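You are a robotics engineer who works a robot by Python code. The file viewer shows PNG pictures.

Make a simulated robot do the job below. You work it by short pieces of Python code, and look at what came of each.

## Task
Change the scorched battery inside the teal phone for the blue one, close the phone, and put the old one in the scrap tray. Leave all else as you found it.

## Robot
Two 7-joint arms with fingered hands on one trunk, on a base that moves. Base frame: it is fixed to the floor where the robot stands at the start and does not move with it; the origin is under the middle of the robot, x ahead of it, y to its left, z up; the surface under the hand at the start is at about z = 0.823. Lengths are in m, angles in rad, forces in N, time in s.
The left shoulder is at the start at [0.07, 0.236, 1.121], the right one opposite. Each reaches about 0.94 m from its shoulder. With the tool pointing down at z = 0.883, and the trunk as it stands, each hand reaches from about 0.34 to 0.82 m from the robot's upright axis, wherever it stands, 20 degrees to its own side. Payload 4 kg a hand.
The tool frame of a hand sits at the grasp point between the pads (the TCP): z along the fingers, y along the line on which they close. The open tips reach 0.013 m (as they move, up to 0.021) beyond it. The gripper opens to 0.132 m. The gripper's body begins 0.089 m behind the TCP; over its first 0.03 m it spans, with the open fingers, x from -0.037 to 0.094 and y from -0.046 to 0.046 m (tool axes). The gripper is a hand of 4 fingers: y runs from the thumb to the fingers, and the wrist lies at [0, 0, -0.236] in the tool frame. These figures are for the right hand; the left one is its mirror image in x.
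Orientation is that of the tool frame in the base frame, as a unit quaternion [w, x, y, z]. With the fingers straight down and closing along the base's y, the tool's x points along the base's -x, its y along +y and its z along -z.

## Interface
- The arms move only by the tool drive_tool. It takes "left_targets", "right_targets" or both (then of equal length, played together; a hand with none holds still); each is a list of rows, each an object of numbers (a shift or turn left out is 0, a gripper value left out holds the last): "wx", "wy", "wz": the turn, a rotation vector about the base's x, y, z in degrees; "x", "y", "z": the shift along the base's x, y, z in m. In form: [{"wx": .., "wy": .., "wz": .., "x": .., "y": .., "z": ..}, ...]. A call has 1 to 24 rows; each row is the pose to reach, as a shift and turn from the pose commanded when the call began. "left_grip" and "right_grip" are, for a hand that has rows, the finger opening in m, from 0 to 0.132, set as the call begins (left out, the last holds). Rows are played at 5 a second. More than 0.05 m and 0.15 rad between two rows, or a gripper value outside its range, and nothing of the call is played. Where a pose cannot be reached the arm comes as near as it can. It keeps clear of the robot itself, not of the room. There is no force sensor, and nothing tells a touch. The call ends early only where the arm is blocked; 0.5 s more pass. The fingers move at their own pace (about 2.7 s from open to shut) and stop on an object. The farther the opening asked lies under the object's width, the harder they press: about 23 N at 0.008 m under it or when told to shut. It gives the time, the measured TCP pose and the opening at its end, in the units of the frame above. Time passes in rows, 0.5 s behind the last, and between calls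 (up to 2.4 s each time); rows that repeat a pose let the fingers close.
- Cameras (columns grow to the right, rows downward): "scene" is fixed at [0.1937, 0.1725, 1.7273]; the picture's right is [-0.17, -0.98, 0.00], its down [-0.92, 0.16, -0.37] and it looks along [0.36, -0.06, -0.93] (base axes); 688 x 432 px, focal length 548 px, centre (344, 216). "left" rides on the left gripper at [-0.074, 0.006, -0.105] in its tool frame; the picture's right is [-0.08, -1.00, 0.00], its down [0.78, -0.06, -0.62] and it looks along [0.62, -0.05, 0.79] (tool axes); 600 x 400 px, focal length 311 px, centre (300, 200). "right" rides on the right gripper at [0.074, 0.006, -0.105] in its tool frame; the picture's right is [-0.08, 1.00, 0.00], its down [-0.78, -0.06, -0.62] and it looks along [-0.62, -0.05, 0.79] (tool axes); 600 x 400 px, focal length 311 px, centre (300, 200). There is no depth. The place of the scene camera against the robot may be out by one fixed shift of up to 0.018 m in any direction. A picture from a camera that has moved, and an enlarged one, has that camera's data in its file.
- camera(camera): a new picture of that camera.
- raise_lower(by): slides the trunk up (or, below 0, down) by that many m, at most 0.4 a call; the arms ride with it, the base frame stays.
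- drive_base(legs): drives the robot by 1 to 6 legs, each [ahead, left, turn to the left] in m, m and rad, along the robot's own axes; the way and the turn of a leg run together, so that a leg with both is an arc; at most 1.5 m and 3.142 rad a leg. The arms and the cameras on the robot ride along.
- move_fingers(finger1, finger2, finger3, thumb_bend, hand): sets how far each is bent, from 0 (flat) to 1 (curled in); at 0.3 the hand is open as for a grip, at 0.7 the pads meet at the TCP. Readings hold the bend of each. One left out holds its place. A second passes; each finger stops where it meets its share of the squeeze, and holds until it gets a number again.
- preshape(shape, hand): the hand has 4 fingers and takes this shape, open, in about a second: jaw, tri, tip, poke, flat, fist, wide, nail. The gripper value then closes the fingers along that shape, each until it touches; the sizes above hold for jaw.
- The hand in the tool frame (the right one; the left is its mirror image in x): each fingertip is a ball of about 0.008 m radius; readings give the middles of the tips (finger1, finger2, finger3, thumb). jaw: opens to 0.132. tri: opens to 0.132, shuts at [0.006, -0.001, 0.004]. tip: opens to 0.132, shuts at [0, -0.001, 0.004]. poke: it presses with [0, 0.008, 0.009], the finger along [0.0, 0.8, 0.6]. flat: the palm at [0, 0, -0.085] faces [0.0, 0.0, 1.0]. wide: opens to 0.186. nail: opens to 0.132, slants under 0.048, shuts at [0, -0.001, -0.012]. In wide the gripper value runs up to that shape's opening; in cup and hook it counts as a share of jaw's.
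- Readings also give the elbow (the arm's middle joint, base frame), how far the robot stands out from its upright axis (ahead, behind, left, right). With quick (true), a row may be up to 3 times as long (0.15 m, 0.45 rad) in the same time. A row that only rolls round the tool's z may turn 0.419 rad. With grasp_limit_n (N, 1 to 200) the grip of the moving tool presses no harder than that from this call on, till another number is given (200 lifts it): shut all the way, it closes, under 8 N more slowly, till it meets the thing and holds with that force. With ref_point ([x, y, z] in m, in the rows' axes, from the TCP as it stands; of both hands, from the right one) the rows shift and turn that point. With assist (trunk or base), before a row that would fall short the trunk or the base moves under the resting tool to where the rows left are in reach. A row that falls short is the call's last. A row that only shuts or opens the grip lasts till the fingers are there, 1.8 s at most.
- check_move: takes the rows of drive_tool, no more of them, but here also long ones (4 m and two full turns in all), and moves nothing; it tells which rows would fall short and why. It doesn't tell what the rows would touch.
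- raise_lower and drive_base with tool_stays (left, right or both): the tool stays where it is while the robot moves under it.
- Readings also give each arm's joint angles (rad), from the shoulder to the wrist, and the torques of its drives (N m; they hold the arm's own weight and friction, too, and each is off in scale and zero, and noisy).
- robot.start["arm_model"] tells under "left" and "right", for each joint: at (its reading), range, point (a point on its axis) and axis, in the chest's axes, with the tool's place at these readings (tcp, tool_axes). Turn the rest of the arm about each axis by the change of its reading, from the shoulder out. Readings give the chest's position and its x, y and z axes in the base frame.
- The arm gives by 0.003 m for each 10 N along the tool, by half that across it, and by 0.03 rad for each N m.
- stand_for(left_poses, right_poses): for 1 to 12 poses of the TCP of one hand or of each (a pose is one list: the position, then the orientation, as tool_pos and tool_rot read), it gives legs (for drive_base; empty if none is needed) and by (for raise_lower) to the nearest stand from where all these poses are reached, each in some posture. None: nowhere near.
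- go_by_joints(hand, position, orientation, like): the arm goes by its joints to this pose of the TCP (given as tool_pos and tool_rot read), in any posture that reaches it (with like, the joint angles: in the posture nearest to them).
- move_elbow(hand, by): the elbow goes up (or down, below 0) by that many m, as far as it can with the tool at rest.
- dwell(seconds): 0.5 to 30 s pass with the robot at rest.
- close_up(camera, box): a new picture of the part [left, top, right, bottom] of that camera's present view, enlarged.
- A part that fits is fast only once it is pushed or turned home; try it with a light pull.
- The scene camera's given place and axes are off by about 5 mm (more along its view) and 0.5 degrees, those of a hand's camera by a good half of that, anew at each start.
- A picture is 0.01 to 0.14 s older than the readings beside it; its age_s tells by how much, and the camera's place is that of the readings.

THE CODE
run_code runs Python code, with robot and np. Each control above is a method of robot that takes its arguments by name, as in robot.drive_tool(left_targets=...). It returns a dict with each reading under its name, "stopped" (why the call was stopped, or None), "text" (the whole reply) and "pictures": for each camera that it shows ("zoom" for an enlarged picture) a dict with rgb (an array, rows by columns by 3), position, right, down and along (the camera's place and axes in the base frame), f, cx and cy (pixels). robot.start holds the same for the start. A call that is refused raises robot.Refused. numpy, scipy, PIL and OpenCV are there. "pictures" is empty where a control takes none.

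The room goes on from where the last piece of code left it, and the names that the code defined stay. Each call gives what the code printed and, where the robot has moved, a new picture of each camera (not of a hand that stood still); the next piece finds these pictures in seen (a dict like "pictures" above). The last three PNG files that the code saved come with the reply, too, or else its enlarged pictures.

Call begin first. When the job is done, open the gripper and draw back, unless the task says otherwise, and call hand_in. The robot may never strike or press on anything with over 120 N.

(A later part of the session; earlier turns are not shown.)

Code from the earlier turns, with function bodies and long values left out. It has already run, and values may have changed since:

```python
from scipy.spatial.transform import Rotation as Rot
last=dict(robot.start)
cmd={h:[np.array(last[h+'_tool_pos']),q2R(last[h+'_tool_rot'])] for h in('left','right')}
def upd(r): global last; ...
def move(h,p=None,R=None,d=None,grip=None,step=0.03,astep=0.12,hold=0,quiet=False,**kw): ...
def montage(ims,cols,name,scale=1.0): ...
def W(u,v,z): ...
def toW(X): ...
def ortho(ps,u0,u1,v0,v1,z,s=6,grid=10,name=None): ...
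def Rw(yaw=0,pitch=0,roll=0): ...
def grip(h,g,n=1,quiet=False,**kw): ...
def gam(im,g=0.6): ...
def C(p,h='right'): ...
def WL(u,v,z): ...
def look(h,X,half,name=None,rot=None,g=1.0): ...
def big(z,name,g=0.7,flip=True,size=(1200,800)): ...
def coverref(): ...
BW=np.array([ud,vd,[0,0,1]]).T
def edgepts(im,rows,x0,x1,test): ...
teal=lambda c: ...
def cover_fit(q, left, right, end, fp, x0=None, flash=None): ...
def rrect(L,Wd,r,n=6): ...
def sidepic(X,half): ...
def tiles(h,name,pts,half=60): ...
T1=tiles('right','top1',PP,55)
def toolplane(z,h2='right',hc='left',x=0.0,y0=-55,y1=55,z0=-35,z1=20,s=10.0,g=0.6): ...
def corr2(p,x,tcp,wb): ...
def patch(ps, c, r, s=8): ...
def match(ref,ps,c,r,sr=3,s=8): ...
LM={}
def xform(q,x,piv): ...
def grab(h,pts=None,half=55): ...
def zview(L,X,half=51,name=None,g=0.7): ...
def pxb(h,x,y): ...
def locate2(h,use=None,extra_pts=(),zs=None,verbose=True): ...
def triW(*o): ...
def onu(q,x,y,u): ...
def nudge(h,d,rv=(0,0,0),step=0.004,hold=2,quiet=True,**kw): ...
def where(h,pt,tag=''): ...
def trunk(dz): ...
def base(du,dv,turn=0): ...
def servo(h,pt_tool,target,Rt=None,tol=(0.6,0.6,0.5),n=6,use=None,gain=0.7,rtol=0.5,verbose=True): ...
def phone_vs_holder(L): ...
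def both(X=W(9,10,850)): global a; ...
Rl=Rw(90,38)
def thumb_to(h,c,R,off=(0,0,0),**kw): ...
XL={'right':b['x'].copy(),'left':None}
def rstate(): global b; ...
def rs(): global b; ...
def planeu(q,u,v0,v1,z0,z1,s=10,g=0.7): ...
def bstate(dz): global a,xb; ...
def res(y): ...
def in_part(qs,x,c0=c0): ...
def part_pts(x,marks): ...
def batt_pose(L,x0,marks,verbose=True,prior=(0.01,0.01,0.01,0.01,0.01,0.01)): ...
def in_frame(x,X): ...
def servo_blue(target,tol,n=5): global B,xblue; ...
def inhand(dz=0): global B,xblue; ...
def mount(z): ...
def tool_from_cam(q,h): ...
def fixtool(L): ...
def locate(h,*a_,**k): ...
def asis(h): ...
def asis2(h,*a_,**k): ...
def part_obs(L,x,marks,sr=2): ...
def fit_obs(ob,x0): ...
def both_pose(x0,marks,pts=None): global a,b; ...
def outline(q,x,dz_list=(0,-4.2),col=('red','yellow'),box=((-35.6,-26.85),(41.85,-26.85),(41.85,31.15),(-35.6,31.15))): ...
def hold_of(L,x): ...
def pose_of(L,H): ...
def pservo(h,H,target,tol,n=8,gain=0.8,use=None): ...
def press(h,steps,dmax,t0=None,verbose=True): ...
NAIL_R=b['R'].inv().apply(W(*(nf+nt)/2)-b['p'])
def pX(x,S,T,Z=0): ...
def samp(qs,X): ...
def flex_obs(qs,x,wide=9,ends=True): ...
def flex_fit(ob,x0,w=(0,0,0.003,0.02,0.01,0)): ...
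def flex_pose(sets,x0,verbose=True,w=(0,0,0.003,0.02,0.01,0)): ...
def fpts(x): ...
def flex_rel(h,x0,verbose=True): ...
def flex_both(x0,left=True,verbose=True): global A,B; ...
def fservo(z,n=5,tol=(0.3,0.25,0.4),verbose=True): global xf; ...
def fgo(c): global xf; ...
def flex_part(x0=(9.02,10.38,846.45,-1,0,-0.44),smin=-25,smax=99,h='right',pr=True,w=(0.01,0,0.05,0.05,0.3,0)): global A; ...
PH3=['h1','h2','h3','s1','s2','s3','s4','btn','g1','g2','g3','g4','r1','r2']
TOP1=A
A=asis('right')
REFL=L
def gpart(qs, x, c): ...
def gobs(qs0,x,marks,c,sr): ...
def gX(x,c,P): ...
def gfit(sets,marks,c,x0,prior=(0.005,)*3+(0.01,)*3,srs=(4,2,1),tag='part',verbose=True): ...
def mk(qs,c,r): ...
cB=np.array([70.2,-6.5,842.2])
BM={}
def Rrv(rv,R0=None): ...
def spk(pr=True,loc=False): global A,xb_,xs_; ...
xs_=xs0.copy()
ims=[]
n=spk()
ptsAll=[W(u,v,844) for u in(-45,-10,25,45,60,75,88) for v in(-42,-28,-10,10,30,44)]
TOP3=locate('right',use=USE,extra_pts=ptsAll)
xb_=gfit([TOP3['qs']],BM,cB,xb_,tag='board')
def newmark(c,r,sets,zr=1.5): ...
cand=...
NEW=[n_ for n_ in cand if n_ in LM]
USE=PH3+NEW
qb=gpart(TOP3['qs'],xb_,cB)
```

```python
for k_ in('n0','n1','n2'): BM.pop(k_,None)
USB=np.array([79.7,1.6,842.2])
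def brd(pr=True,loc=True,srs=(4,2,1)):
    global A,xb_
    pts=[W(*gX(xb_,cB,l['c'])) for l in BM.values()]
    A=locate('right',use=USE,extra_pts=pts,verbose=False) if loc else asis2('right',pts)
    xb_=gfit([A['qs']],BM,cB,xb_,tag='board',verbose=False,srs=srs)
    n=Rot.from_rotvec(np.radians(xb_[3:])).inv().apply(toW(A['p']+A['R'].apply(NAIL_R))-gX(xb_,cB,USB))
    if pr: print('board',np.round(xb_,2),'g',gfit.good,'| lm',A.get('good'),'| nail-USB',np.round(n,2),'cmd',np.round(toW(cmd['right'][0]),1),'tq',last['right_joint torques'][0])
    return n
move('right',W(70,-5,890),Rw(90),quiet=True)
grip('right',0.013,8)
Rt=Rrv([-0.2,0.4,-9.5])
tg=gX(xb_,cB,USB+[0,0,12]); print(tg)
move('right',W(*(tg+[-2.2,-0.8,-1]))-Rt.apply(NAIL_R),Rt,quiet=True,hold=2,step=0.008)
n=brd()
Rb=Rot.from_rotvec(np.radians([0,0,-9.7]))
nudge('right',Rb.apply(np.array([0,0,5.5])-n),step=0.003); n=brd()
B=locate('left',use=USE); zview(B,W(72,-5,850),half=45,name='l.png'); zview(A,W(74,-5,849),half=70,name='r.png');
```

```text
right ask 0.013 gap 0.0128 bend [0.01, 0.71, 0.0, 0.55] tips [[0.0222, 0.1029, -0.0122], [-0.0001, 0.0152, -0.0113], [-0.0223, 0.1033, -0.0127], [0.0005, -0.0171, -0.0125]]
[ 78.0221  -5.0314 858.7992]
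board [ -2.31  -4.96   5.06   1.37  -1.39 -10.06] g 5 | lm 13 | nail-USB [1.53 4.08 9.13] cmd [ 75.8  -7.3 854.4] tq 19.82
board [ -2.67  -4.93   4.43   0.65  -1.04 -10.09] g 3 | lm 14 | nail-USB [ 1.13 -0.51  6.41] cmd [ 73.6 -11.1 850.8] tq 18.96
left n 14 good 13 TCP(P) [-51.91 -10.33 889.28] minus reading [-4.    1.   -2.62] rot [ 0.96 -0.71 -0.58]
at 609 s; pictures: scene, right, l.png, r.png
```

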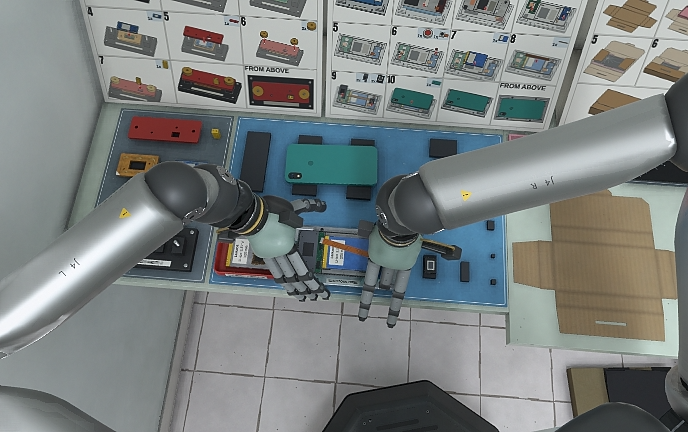

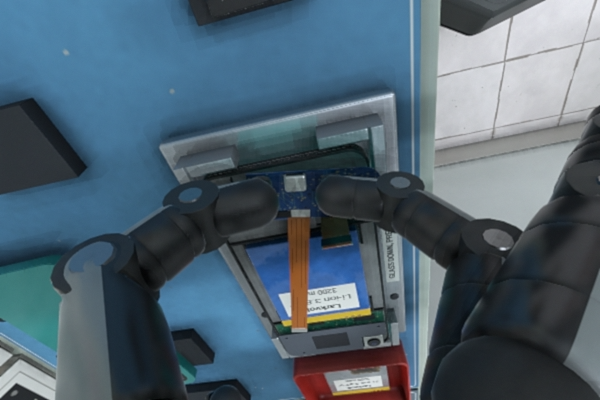

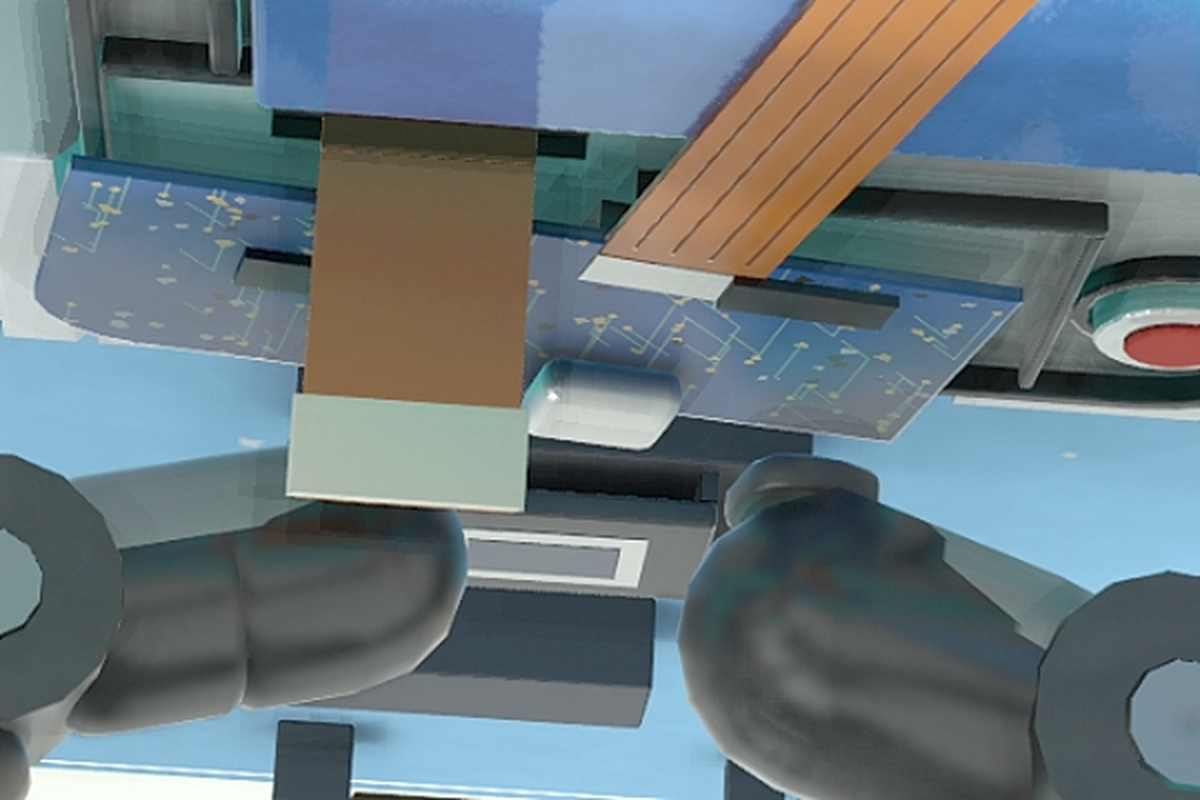

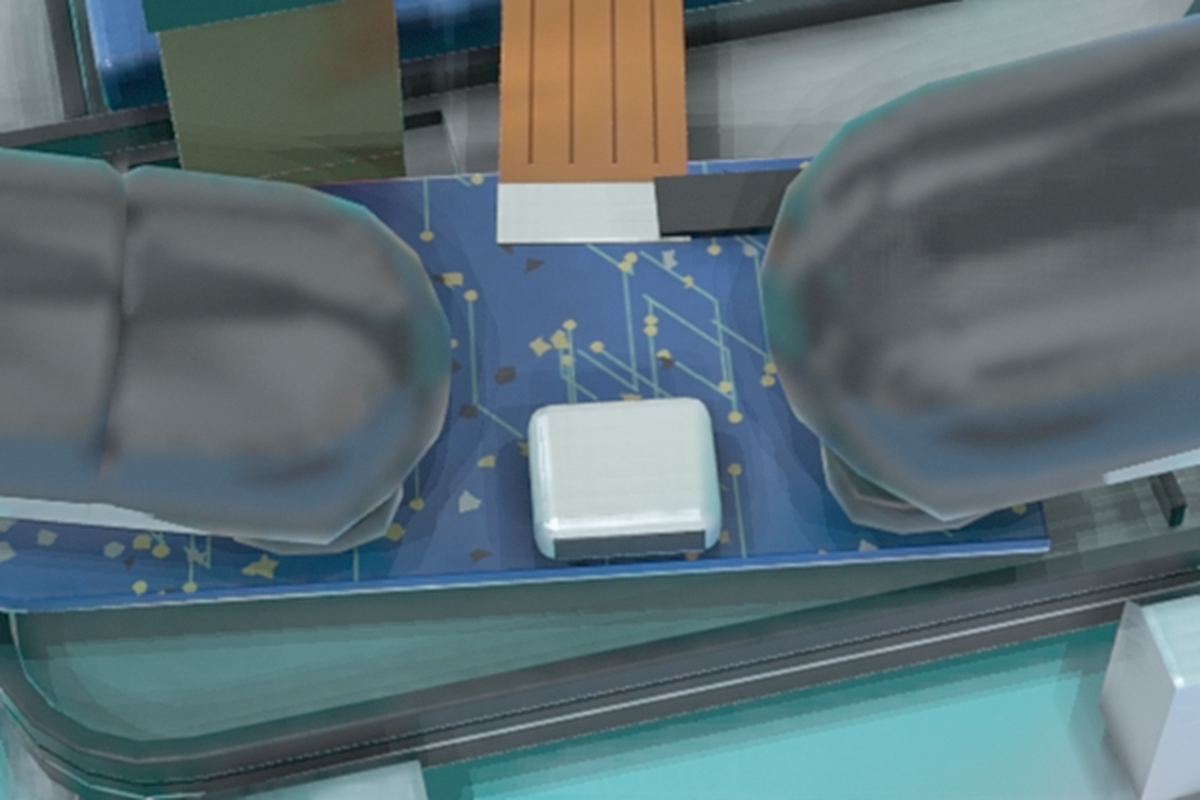

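```python
xb0=gfit([TOP3['qs']],BM,cB,xb_,tag='board')
def brd2(pr=True,srs=(3,1.5,1)):
    global A,B,xb_
    pts=[W(*gX(xb_,cB,l['c'])) for l in BM.values()]
    A=locate('right',use=USE,extra_pts=pts,verbose=False); B=locate('left',use=USE,extra_pts=pts,verbose=False)
    xb_=gfit([A['qs'],B['qs']],BM,cB,xb_,tag='board',verbose=False,srs=srs)
    n=Rot.from_rotvec(np.radians(xb_[3:])).inv().apply(toW(A['p']+A['R'].apply(NAIL_R))-gX(xb_,cB,USB))
    if pr: print('board',np.round(xb_,2),'g',gfit.good,'| lm',A['good'],B['good'],'| nail-USB',np.round(n,2),'cmd',np.round(toW(cmd['right'][0]),1),'tq',last['right_joint torques'][0])
    return n
xb_=xb0.copy(); n=brd2()
tg=gX(xb0,cB,USB+[-0.3,0.3,1.6]); print(tg)
A=servo('right',NAIL_R,tg+[0,0,1.2],None,tol=(0.7,0.6,0.6),n=2,use=USE)
A=servo('right',NAIL_R,tg,None,tol=(0.7,0.7,0.3),n=4,use=USE)
xb_=xb0.copy(); n=brd2()
zview(B,W(72,-5,850),half=45,name='l.png'); zview(A,W(74,-5,849),half=70,name='r.png');
```

```text
board [-2.83 -4.92  4.46 -0.01 -0.34 -9.72] n 19 good 19 med 0.008
board [-2.79 -4.92  4.28  0.48 -0.73 -9.35] g 10 | lm 14 13 | nail-USB [ 1.33 -0.63  6.8 ] cmd [ 73.6 -11.1 850.8] tq 18.96
[ 77.8504  -4.6876 848.3194]
 servo [ 79.19  -5.88 853.32] rot err [0. 0. 0.] cmd [ 73.6 -11.1 850.8]
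 servo [ 78.87  -5.75 851.07] rot err [0. 0. 0.] cmd [ 72.7 -10.3 847.9]
 servo [ 77.09  -5.85 849.37] rot err [0. 0. 0.] cmd [ 72.   -9.5 846.8]
 servo [ 77.08  -5.85 849.36] rot err [0. 0. 0.] cmd [ 72.   -9.5 846.8]
 servo [ 77.74  -4.5  849.7 ] rot err [0. 0. 0.] cmd [ 72.5  -8.7 846. ]
 servo [ 77.17  -4.67 848.48] rot err [0. 0. 0.] cmd [ 72.5  -8.7 845.1]
board [-2.48 -4.85  4.19  0.73 -0.8  -8.82] g 7 | lm 14 13 | nail-USB [-1.23 -0.03  1.81] cmd [ 72.5  -8.7 845.1] tq 18.81
at 611 s; pictures: scene, right, l.png, r.png
```

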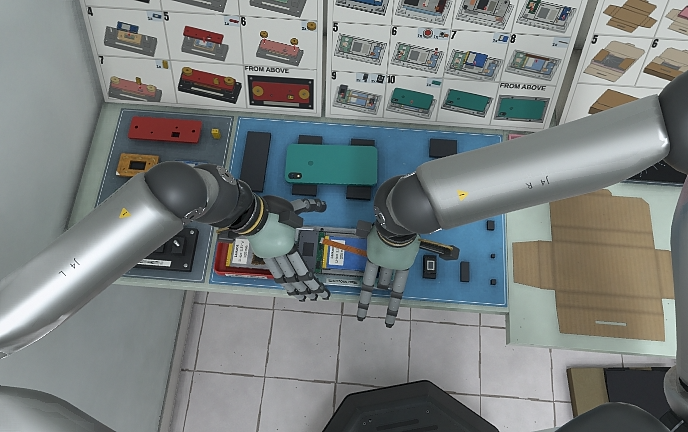

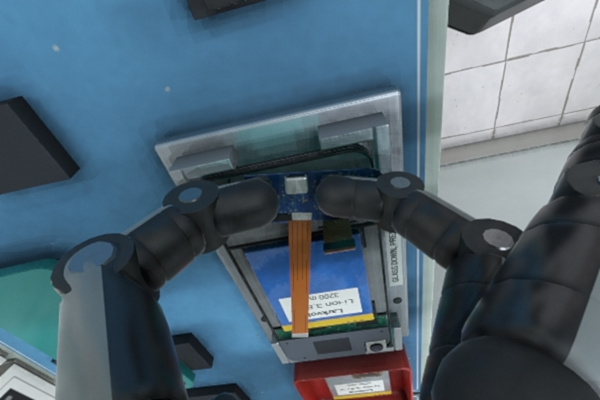

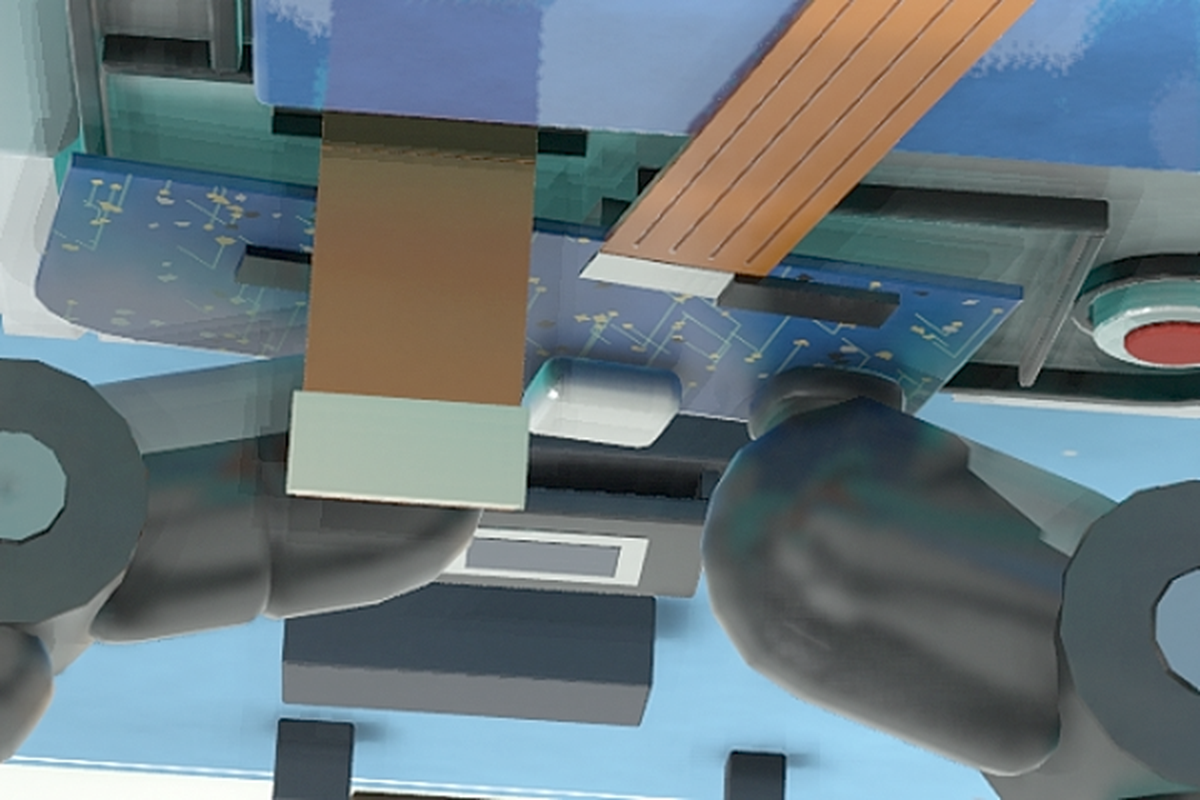

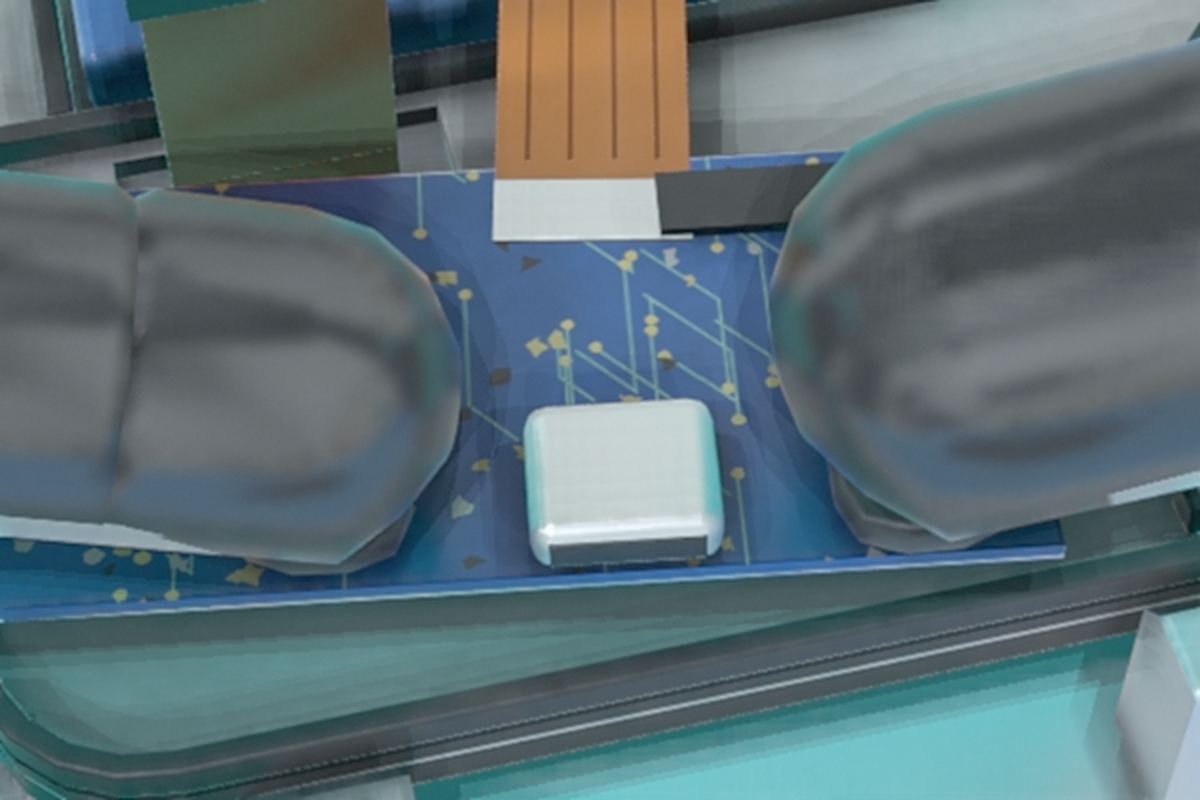

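```python
nudge('right',[0.2,0,-0.5],step=0.002); n=brd2()
grip('right',0.0,7,grasp_limit_n=5); n=brd2()
zview(B,W(72,-5,850),half=45,name='l.png'); zview(A,W(74,-5,849),half=70,name='r.png');
```

```text
board [-2.51 -4.69  4.27  0.14 -4.01 -8.72] g 9 | lm 14 13 | nail-USB [-0.43  0.4   1.01] cmd [ 72.7  -8.7 844.6] tq 18.25
right ask 0.0 gap 0.0043 bend [0.13, 0.74, 0.12, 0.9] tips [[0.0231, 0.0893, -0.0019], [0.0, 0.0103, -0.0108], [-0.0234, 0.0922, -0.0032], [-0.0003, -0.0107, -0.0127]]
board [-3.39 -4.49  4.68 -0.27 -3.96 -9.07] g 5 | lm 13 13 | nail-USB [0.96 0.24 0.15] cmd [ 72.7  -8.7 844.6] tq 19.35
at 614 s; pictures: scene, right, l.png, r.png
```

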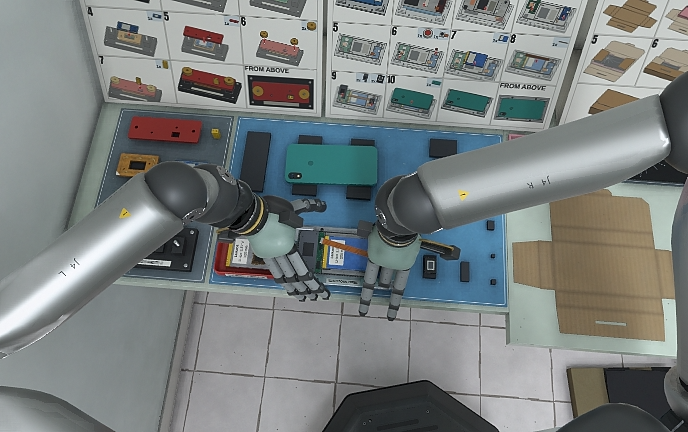

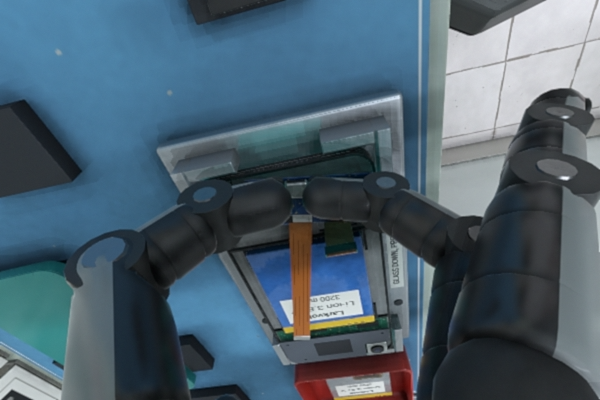

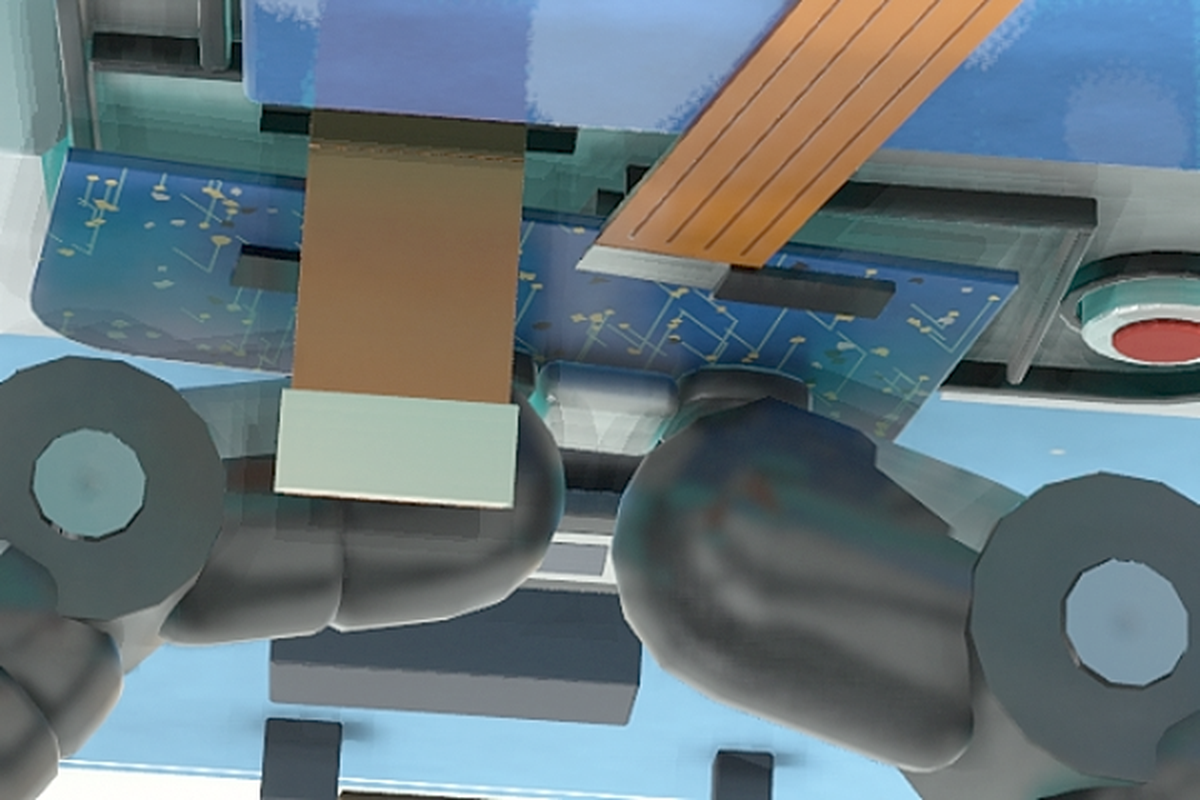

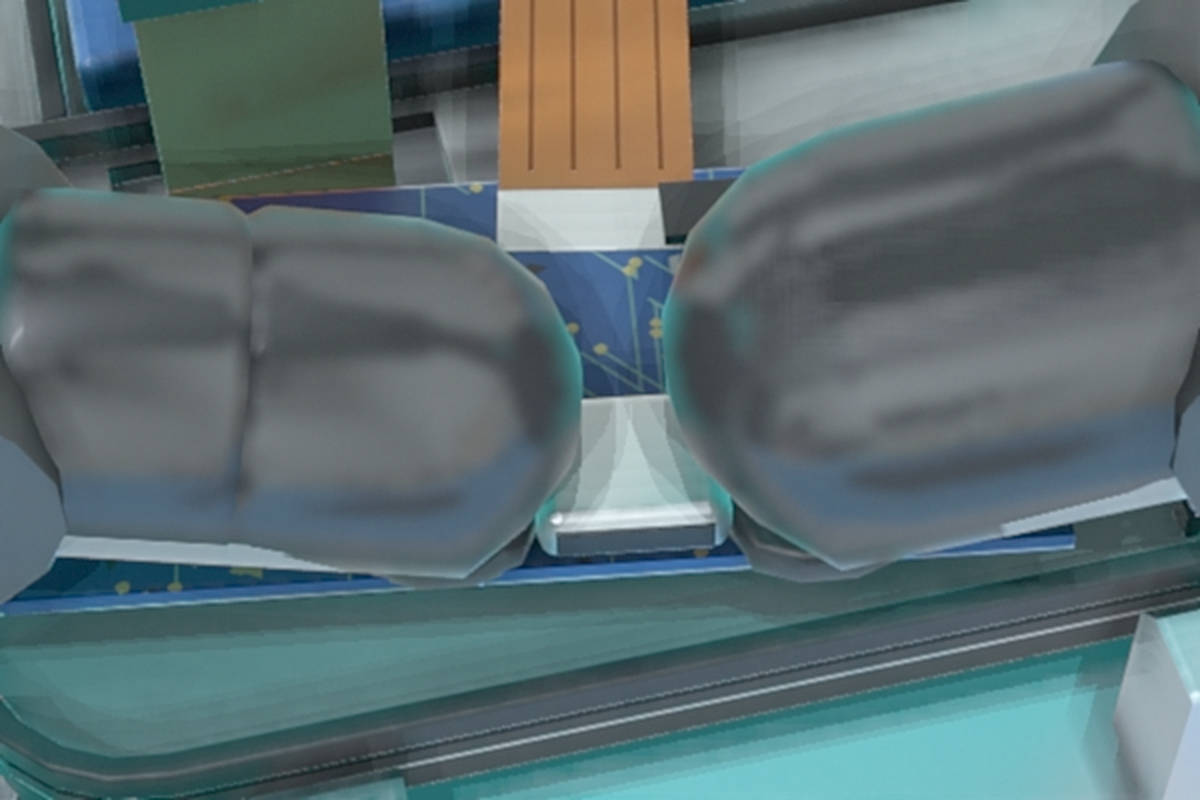

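```python
def turn(h,d,rv,about=NAIL_R,step=0.002,hold=2):
    p,R=cmd[h]; R2=Rot.from_rotvec(BW@np.radians(rv))*R
    move(h,p+R.apply(about)+BW@np.array(d,float)/1000-R2.apply(about),R2,step=step,astep=0.02,hold=hold,quiet=True)
def bmove(d,rv=(0,0,0)):
    global xb_
    P=gX(xb_,cB,USB); turn('right',d,rv)
    Rn=Rot.from_rotvec(np.radians(rv))*Rot.from_rotvec(np.radians(xb_[3:]))
    xb_=np.r_[P+d-Rn.apply(USB-cB)-cB,Rn.as_rotvec(degrees=True)]
    return brd2()
n=bmove(np.array([1.0,3.0,0.3]),(0,0,4.5))
n=bmove(USB*[1,1,0]-gX(xb_,cB,USB)*[1,1,0],(0,0,-xb_[5]))
zview(B,W(70,-5,848),half=51,name='l.png'); zview(A,W(70,-5,847),half=110,name='r.png');
```

```text
board [-1.97 -2.17  4.4  -0.61 -2.86 -4.23] g 5 | lm 15 13 | nail-USB [0.41 0.09 0.75] cmd [ 73.8  -5.7 844.9] tq 19.33
board [-0.42  0.55  4.09 -0.6  -2.15 -0.09] g 6 | lm 14 13 | nail-USB [ 1.05 -0.1   0.87] cmd [ 75.3  -2.8 844.9] tq 19.61
at 616 s; pictures: scene, right, l.png, r.png
```

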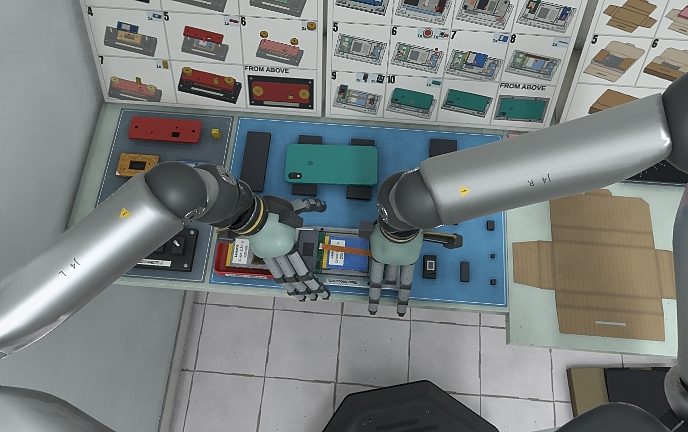

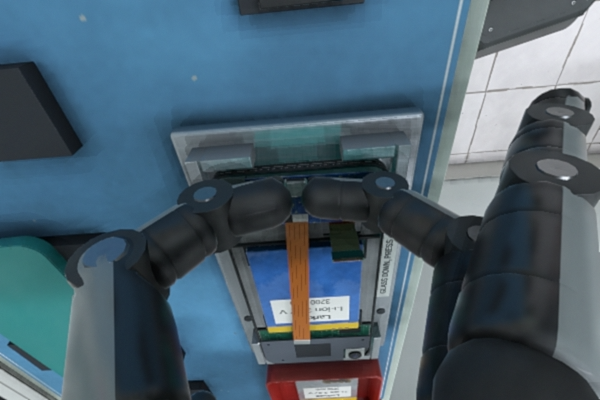

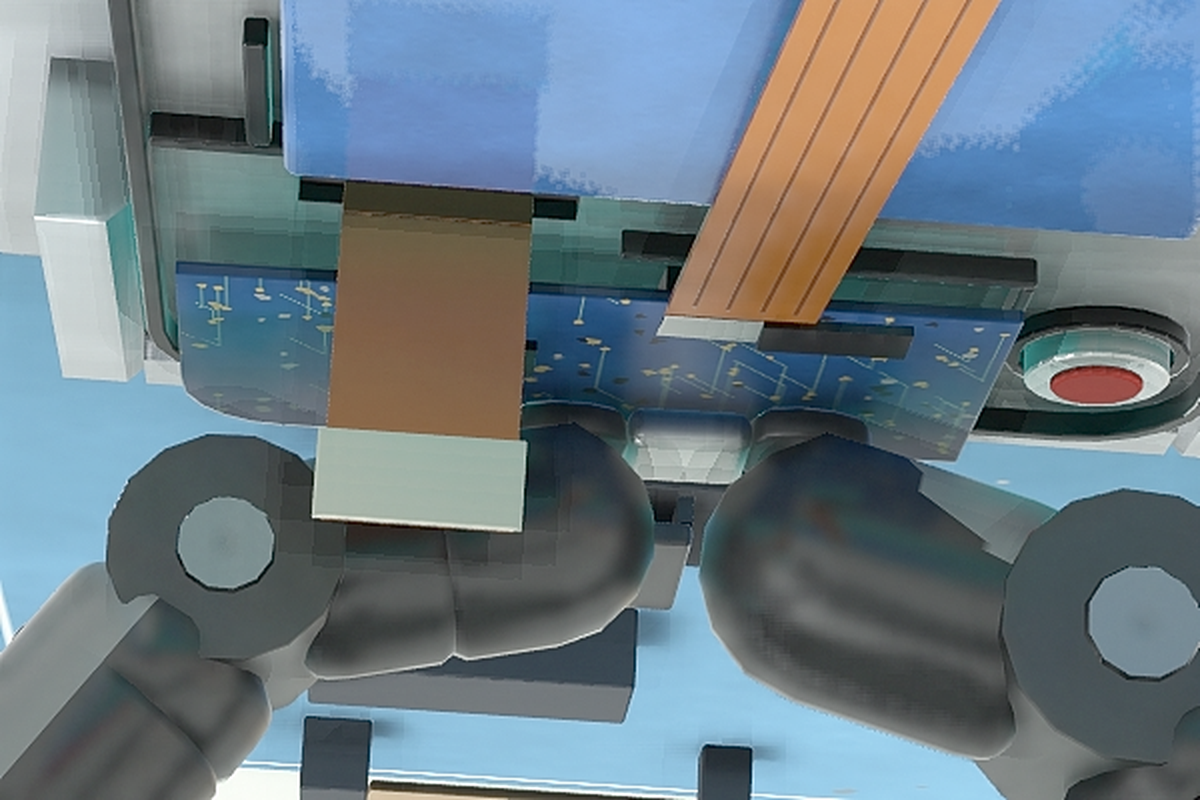

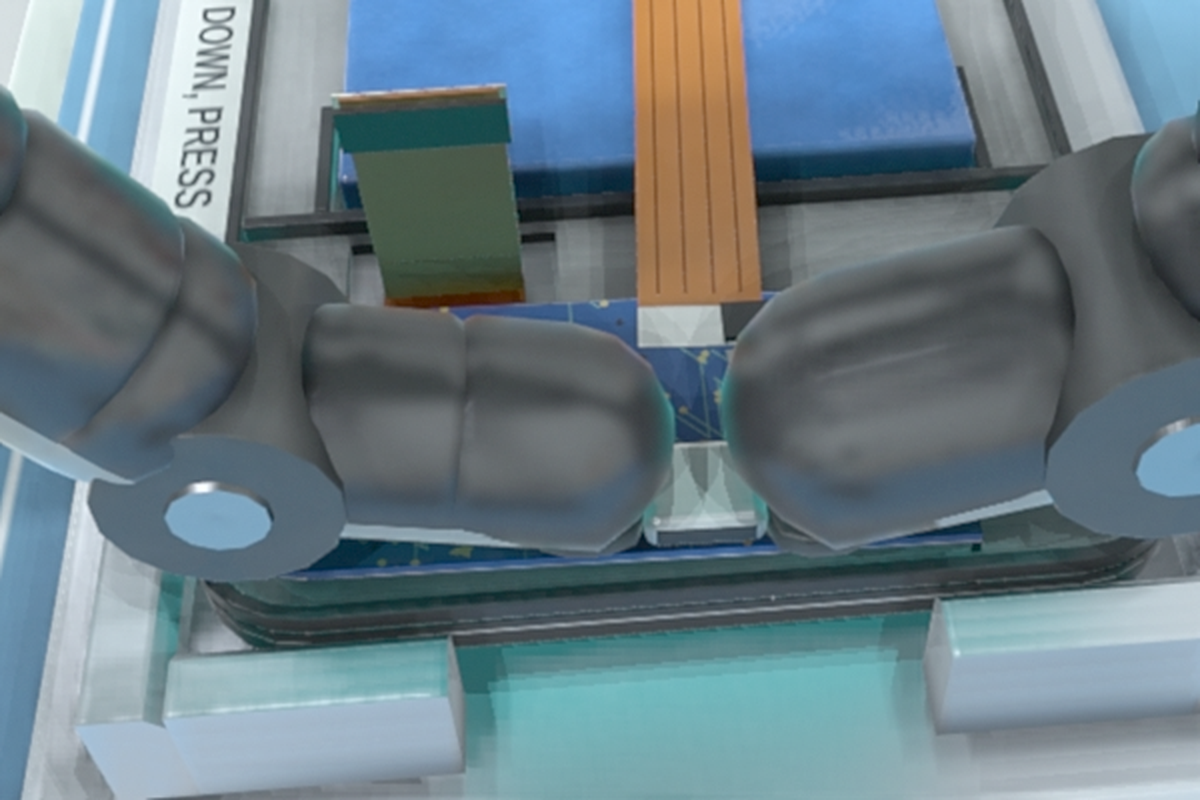

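```python
n=bmove(np.array([0.3,-0.4,-2.0]))
zview(B,W(70,-5,846),half=51,name='l.png'); zview(A,W(70,-5,845),half=110,name='r.png');
xf=flex_pose([A['qs']],[9,9,846,0,0,-5])
```

```text
board too few 1
board [-25.85  -1.43  12.71   5.74  -3.87   2.92] g 6 | lm 13 13 | nail-USB [ 26.23  -1.42 -12.25] cmd [ 75.6  -3.2 842.9] tq 19.27
flex [  9.63   6.46 850.25  -0.3    5.96  -3.14] n 40 ends 2 rms 0.021 stations [-48, -46, -42, -36, -22, -14, 14, 42, 46, 48]
at 618 s; pictures: scene, l.png, r.png
```

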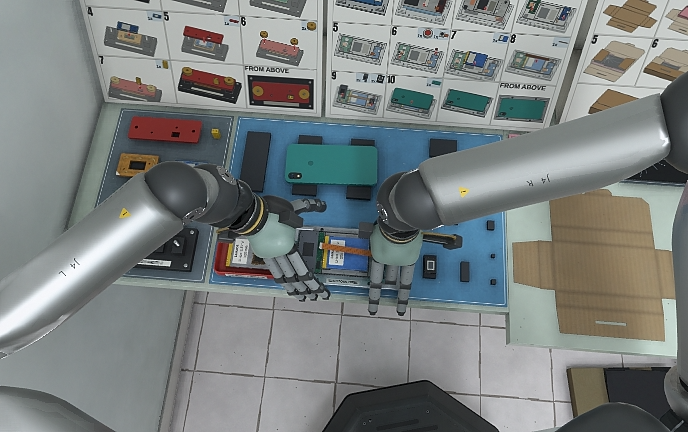

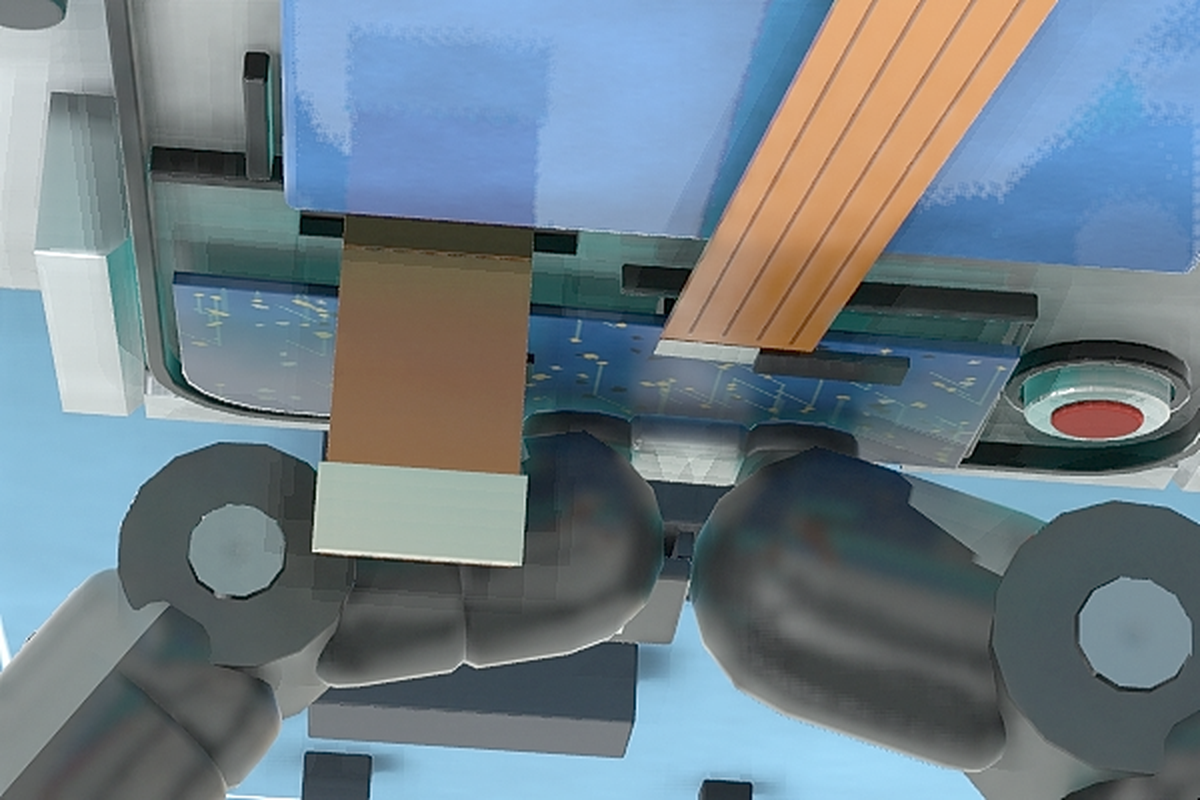

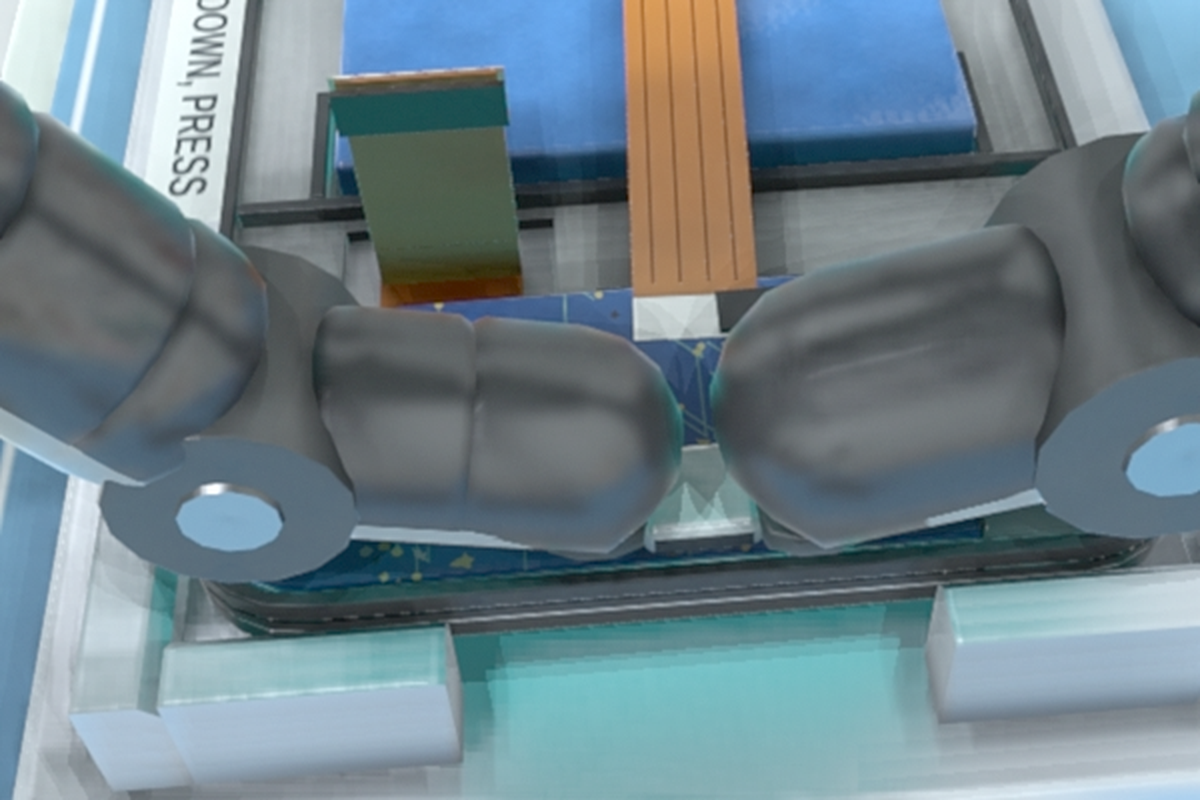

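```python
turn('right',[0,0,2.3],(0,0,0))
print(last['right_finger_gap'],last['right_fingertips'])
xb_=np.array([0,0,4.3,0,-1,0.]); n=brd2()
xf=flex_pose([A['qs']],[9,6.5,846.5,0,0,-3.1]); xf=flex_pose([A['qs'],B['qs']],xf)
zview(B,W(70,-5,846),half=51,name='l.png'); zview(A,W(70,-5,845),half=110,name='r.png');
```

```text
0.002 [[0.0232, 0.0874, 0.0], [0.0002, 0.0083, -0.0113], [-0.0224, 0.0916, -0.0031], [-0.0003, -0.0107, -0.0127]]
board too few 1
board [ 0.   0.   4.3  0.  -1.   0. ] g 6 | lm 13 13 | nail-USB [ 0.33 -0.26  1.26] cmd [ 75.6  -3.2 845.2] tq 19.41
flex [  9.16   5.72 852.8    0.11   7.09  -2.65] n 44 ends 2 rms 0.014 stations [-48, -46, -42, -36, -30, -22, -14, 14, 42, 46, 48]
flex [  9.67   5.72 853.17   4.53   6.82  -2.9 ] n 80 ends 4 rms 0.048 stations [-48, -46, -42, -36, -30, -22, -14, 14, 22, 30, 36, 42, 46, 48]
at 619 s; pictures: scene, l.png, r.png
```

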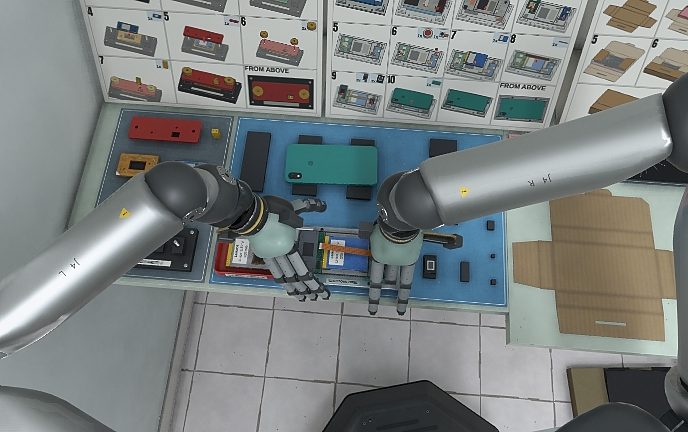

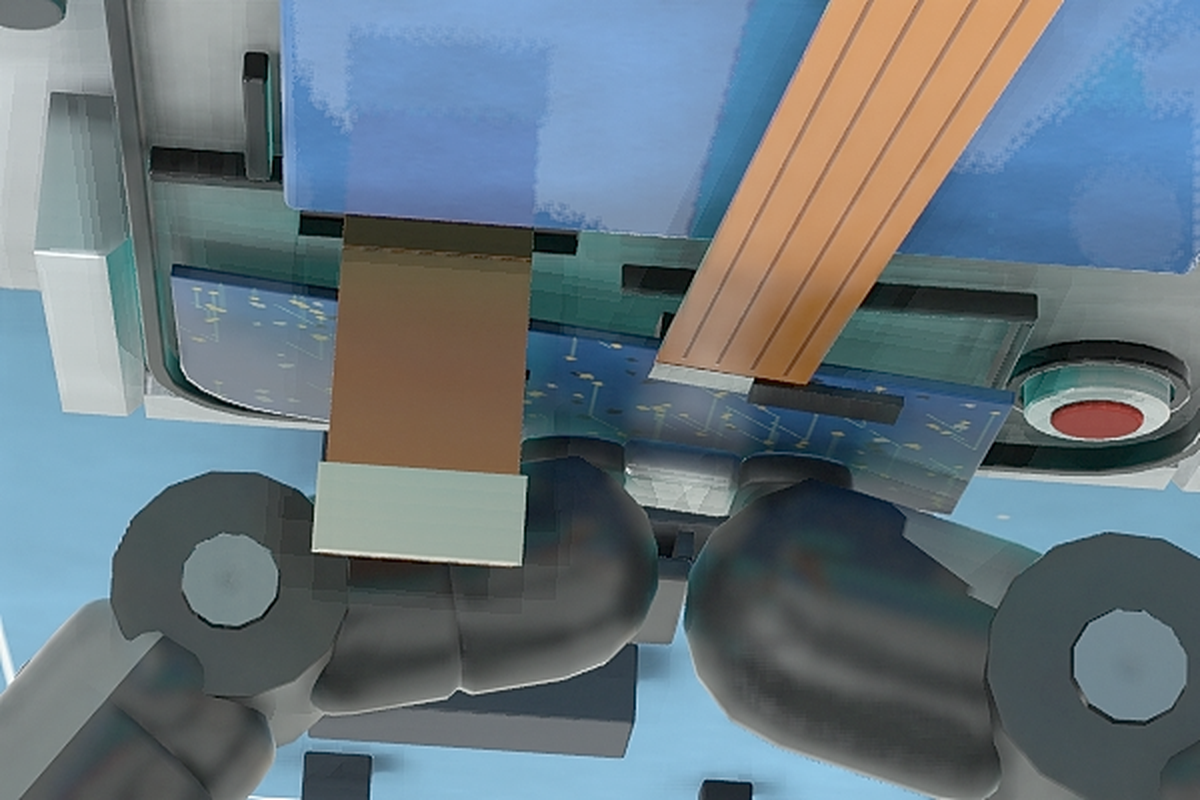

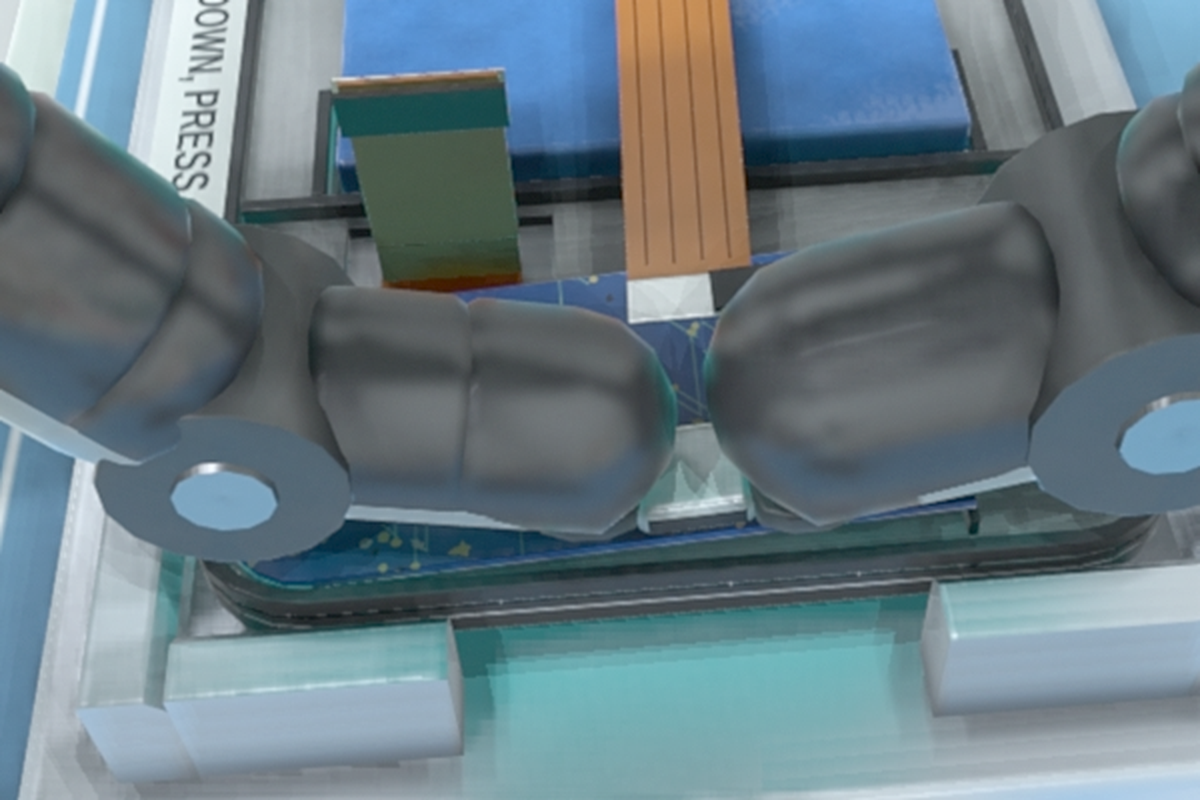

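```python
turn('right',[0,0,0.3],(-4.5,0,0))
xb_=np.array([0,0,5.2,0,6,0.]); n=brd2(srs=(4,2,1))
xf=flex_pose([A['qs']],[9.3,6,853,0,7,-2.8]); xf=flex_pose([A['qs'],B['qs']],xf)
zview(B,W(70,-5,846),half=51,name='l.png'); zview(A,W(70,-5,845),half=110,name='r.png');
LB=B
move('left',WL(-55,-5,915),Rl,quiet=True)
upd(robot.preshape(shape='poke',hand='left'))
P=toW(pX(xf,np.array(-20.),0.)); print(P)
thumb_to('left',P+[-3,-4.3,14.6+6],Rl,quiet=True,hold=2,step=0.008)
```

```text
board too few 1
board [ 0.77  0.36  5.06 -2.56  6.36  0.6 ] g 6 | lm 12 13 | nail-USB [ 0.41 -0.39  1.89] cmd [ 75.6  -3.5 845.6] tq 20.02
flex [  9.95   6.43 851.91   0.14   6.71  -3.13] n 44 ends 2 rms 0.015 stations [-48, -46, -42, -36, -30, -22, -14, 14, 42, 46, 48]
flex [ 10.42   6.44 852.31   0.81   6.54  -3.16] n 88 ends 4 rms 0.038 stations [-48, -46, -42, -36, -30, -22, -14, 14, 22, 30, 36, 42, 46, 48]
[ -9.4154   7.5272 854.5895]
at 624 s; pictures: scene, right, left, l.png, r.png
```

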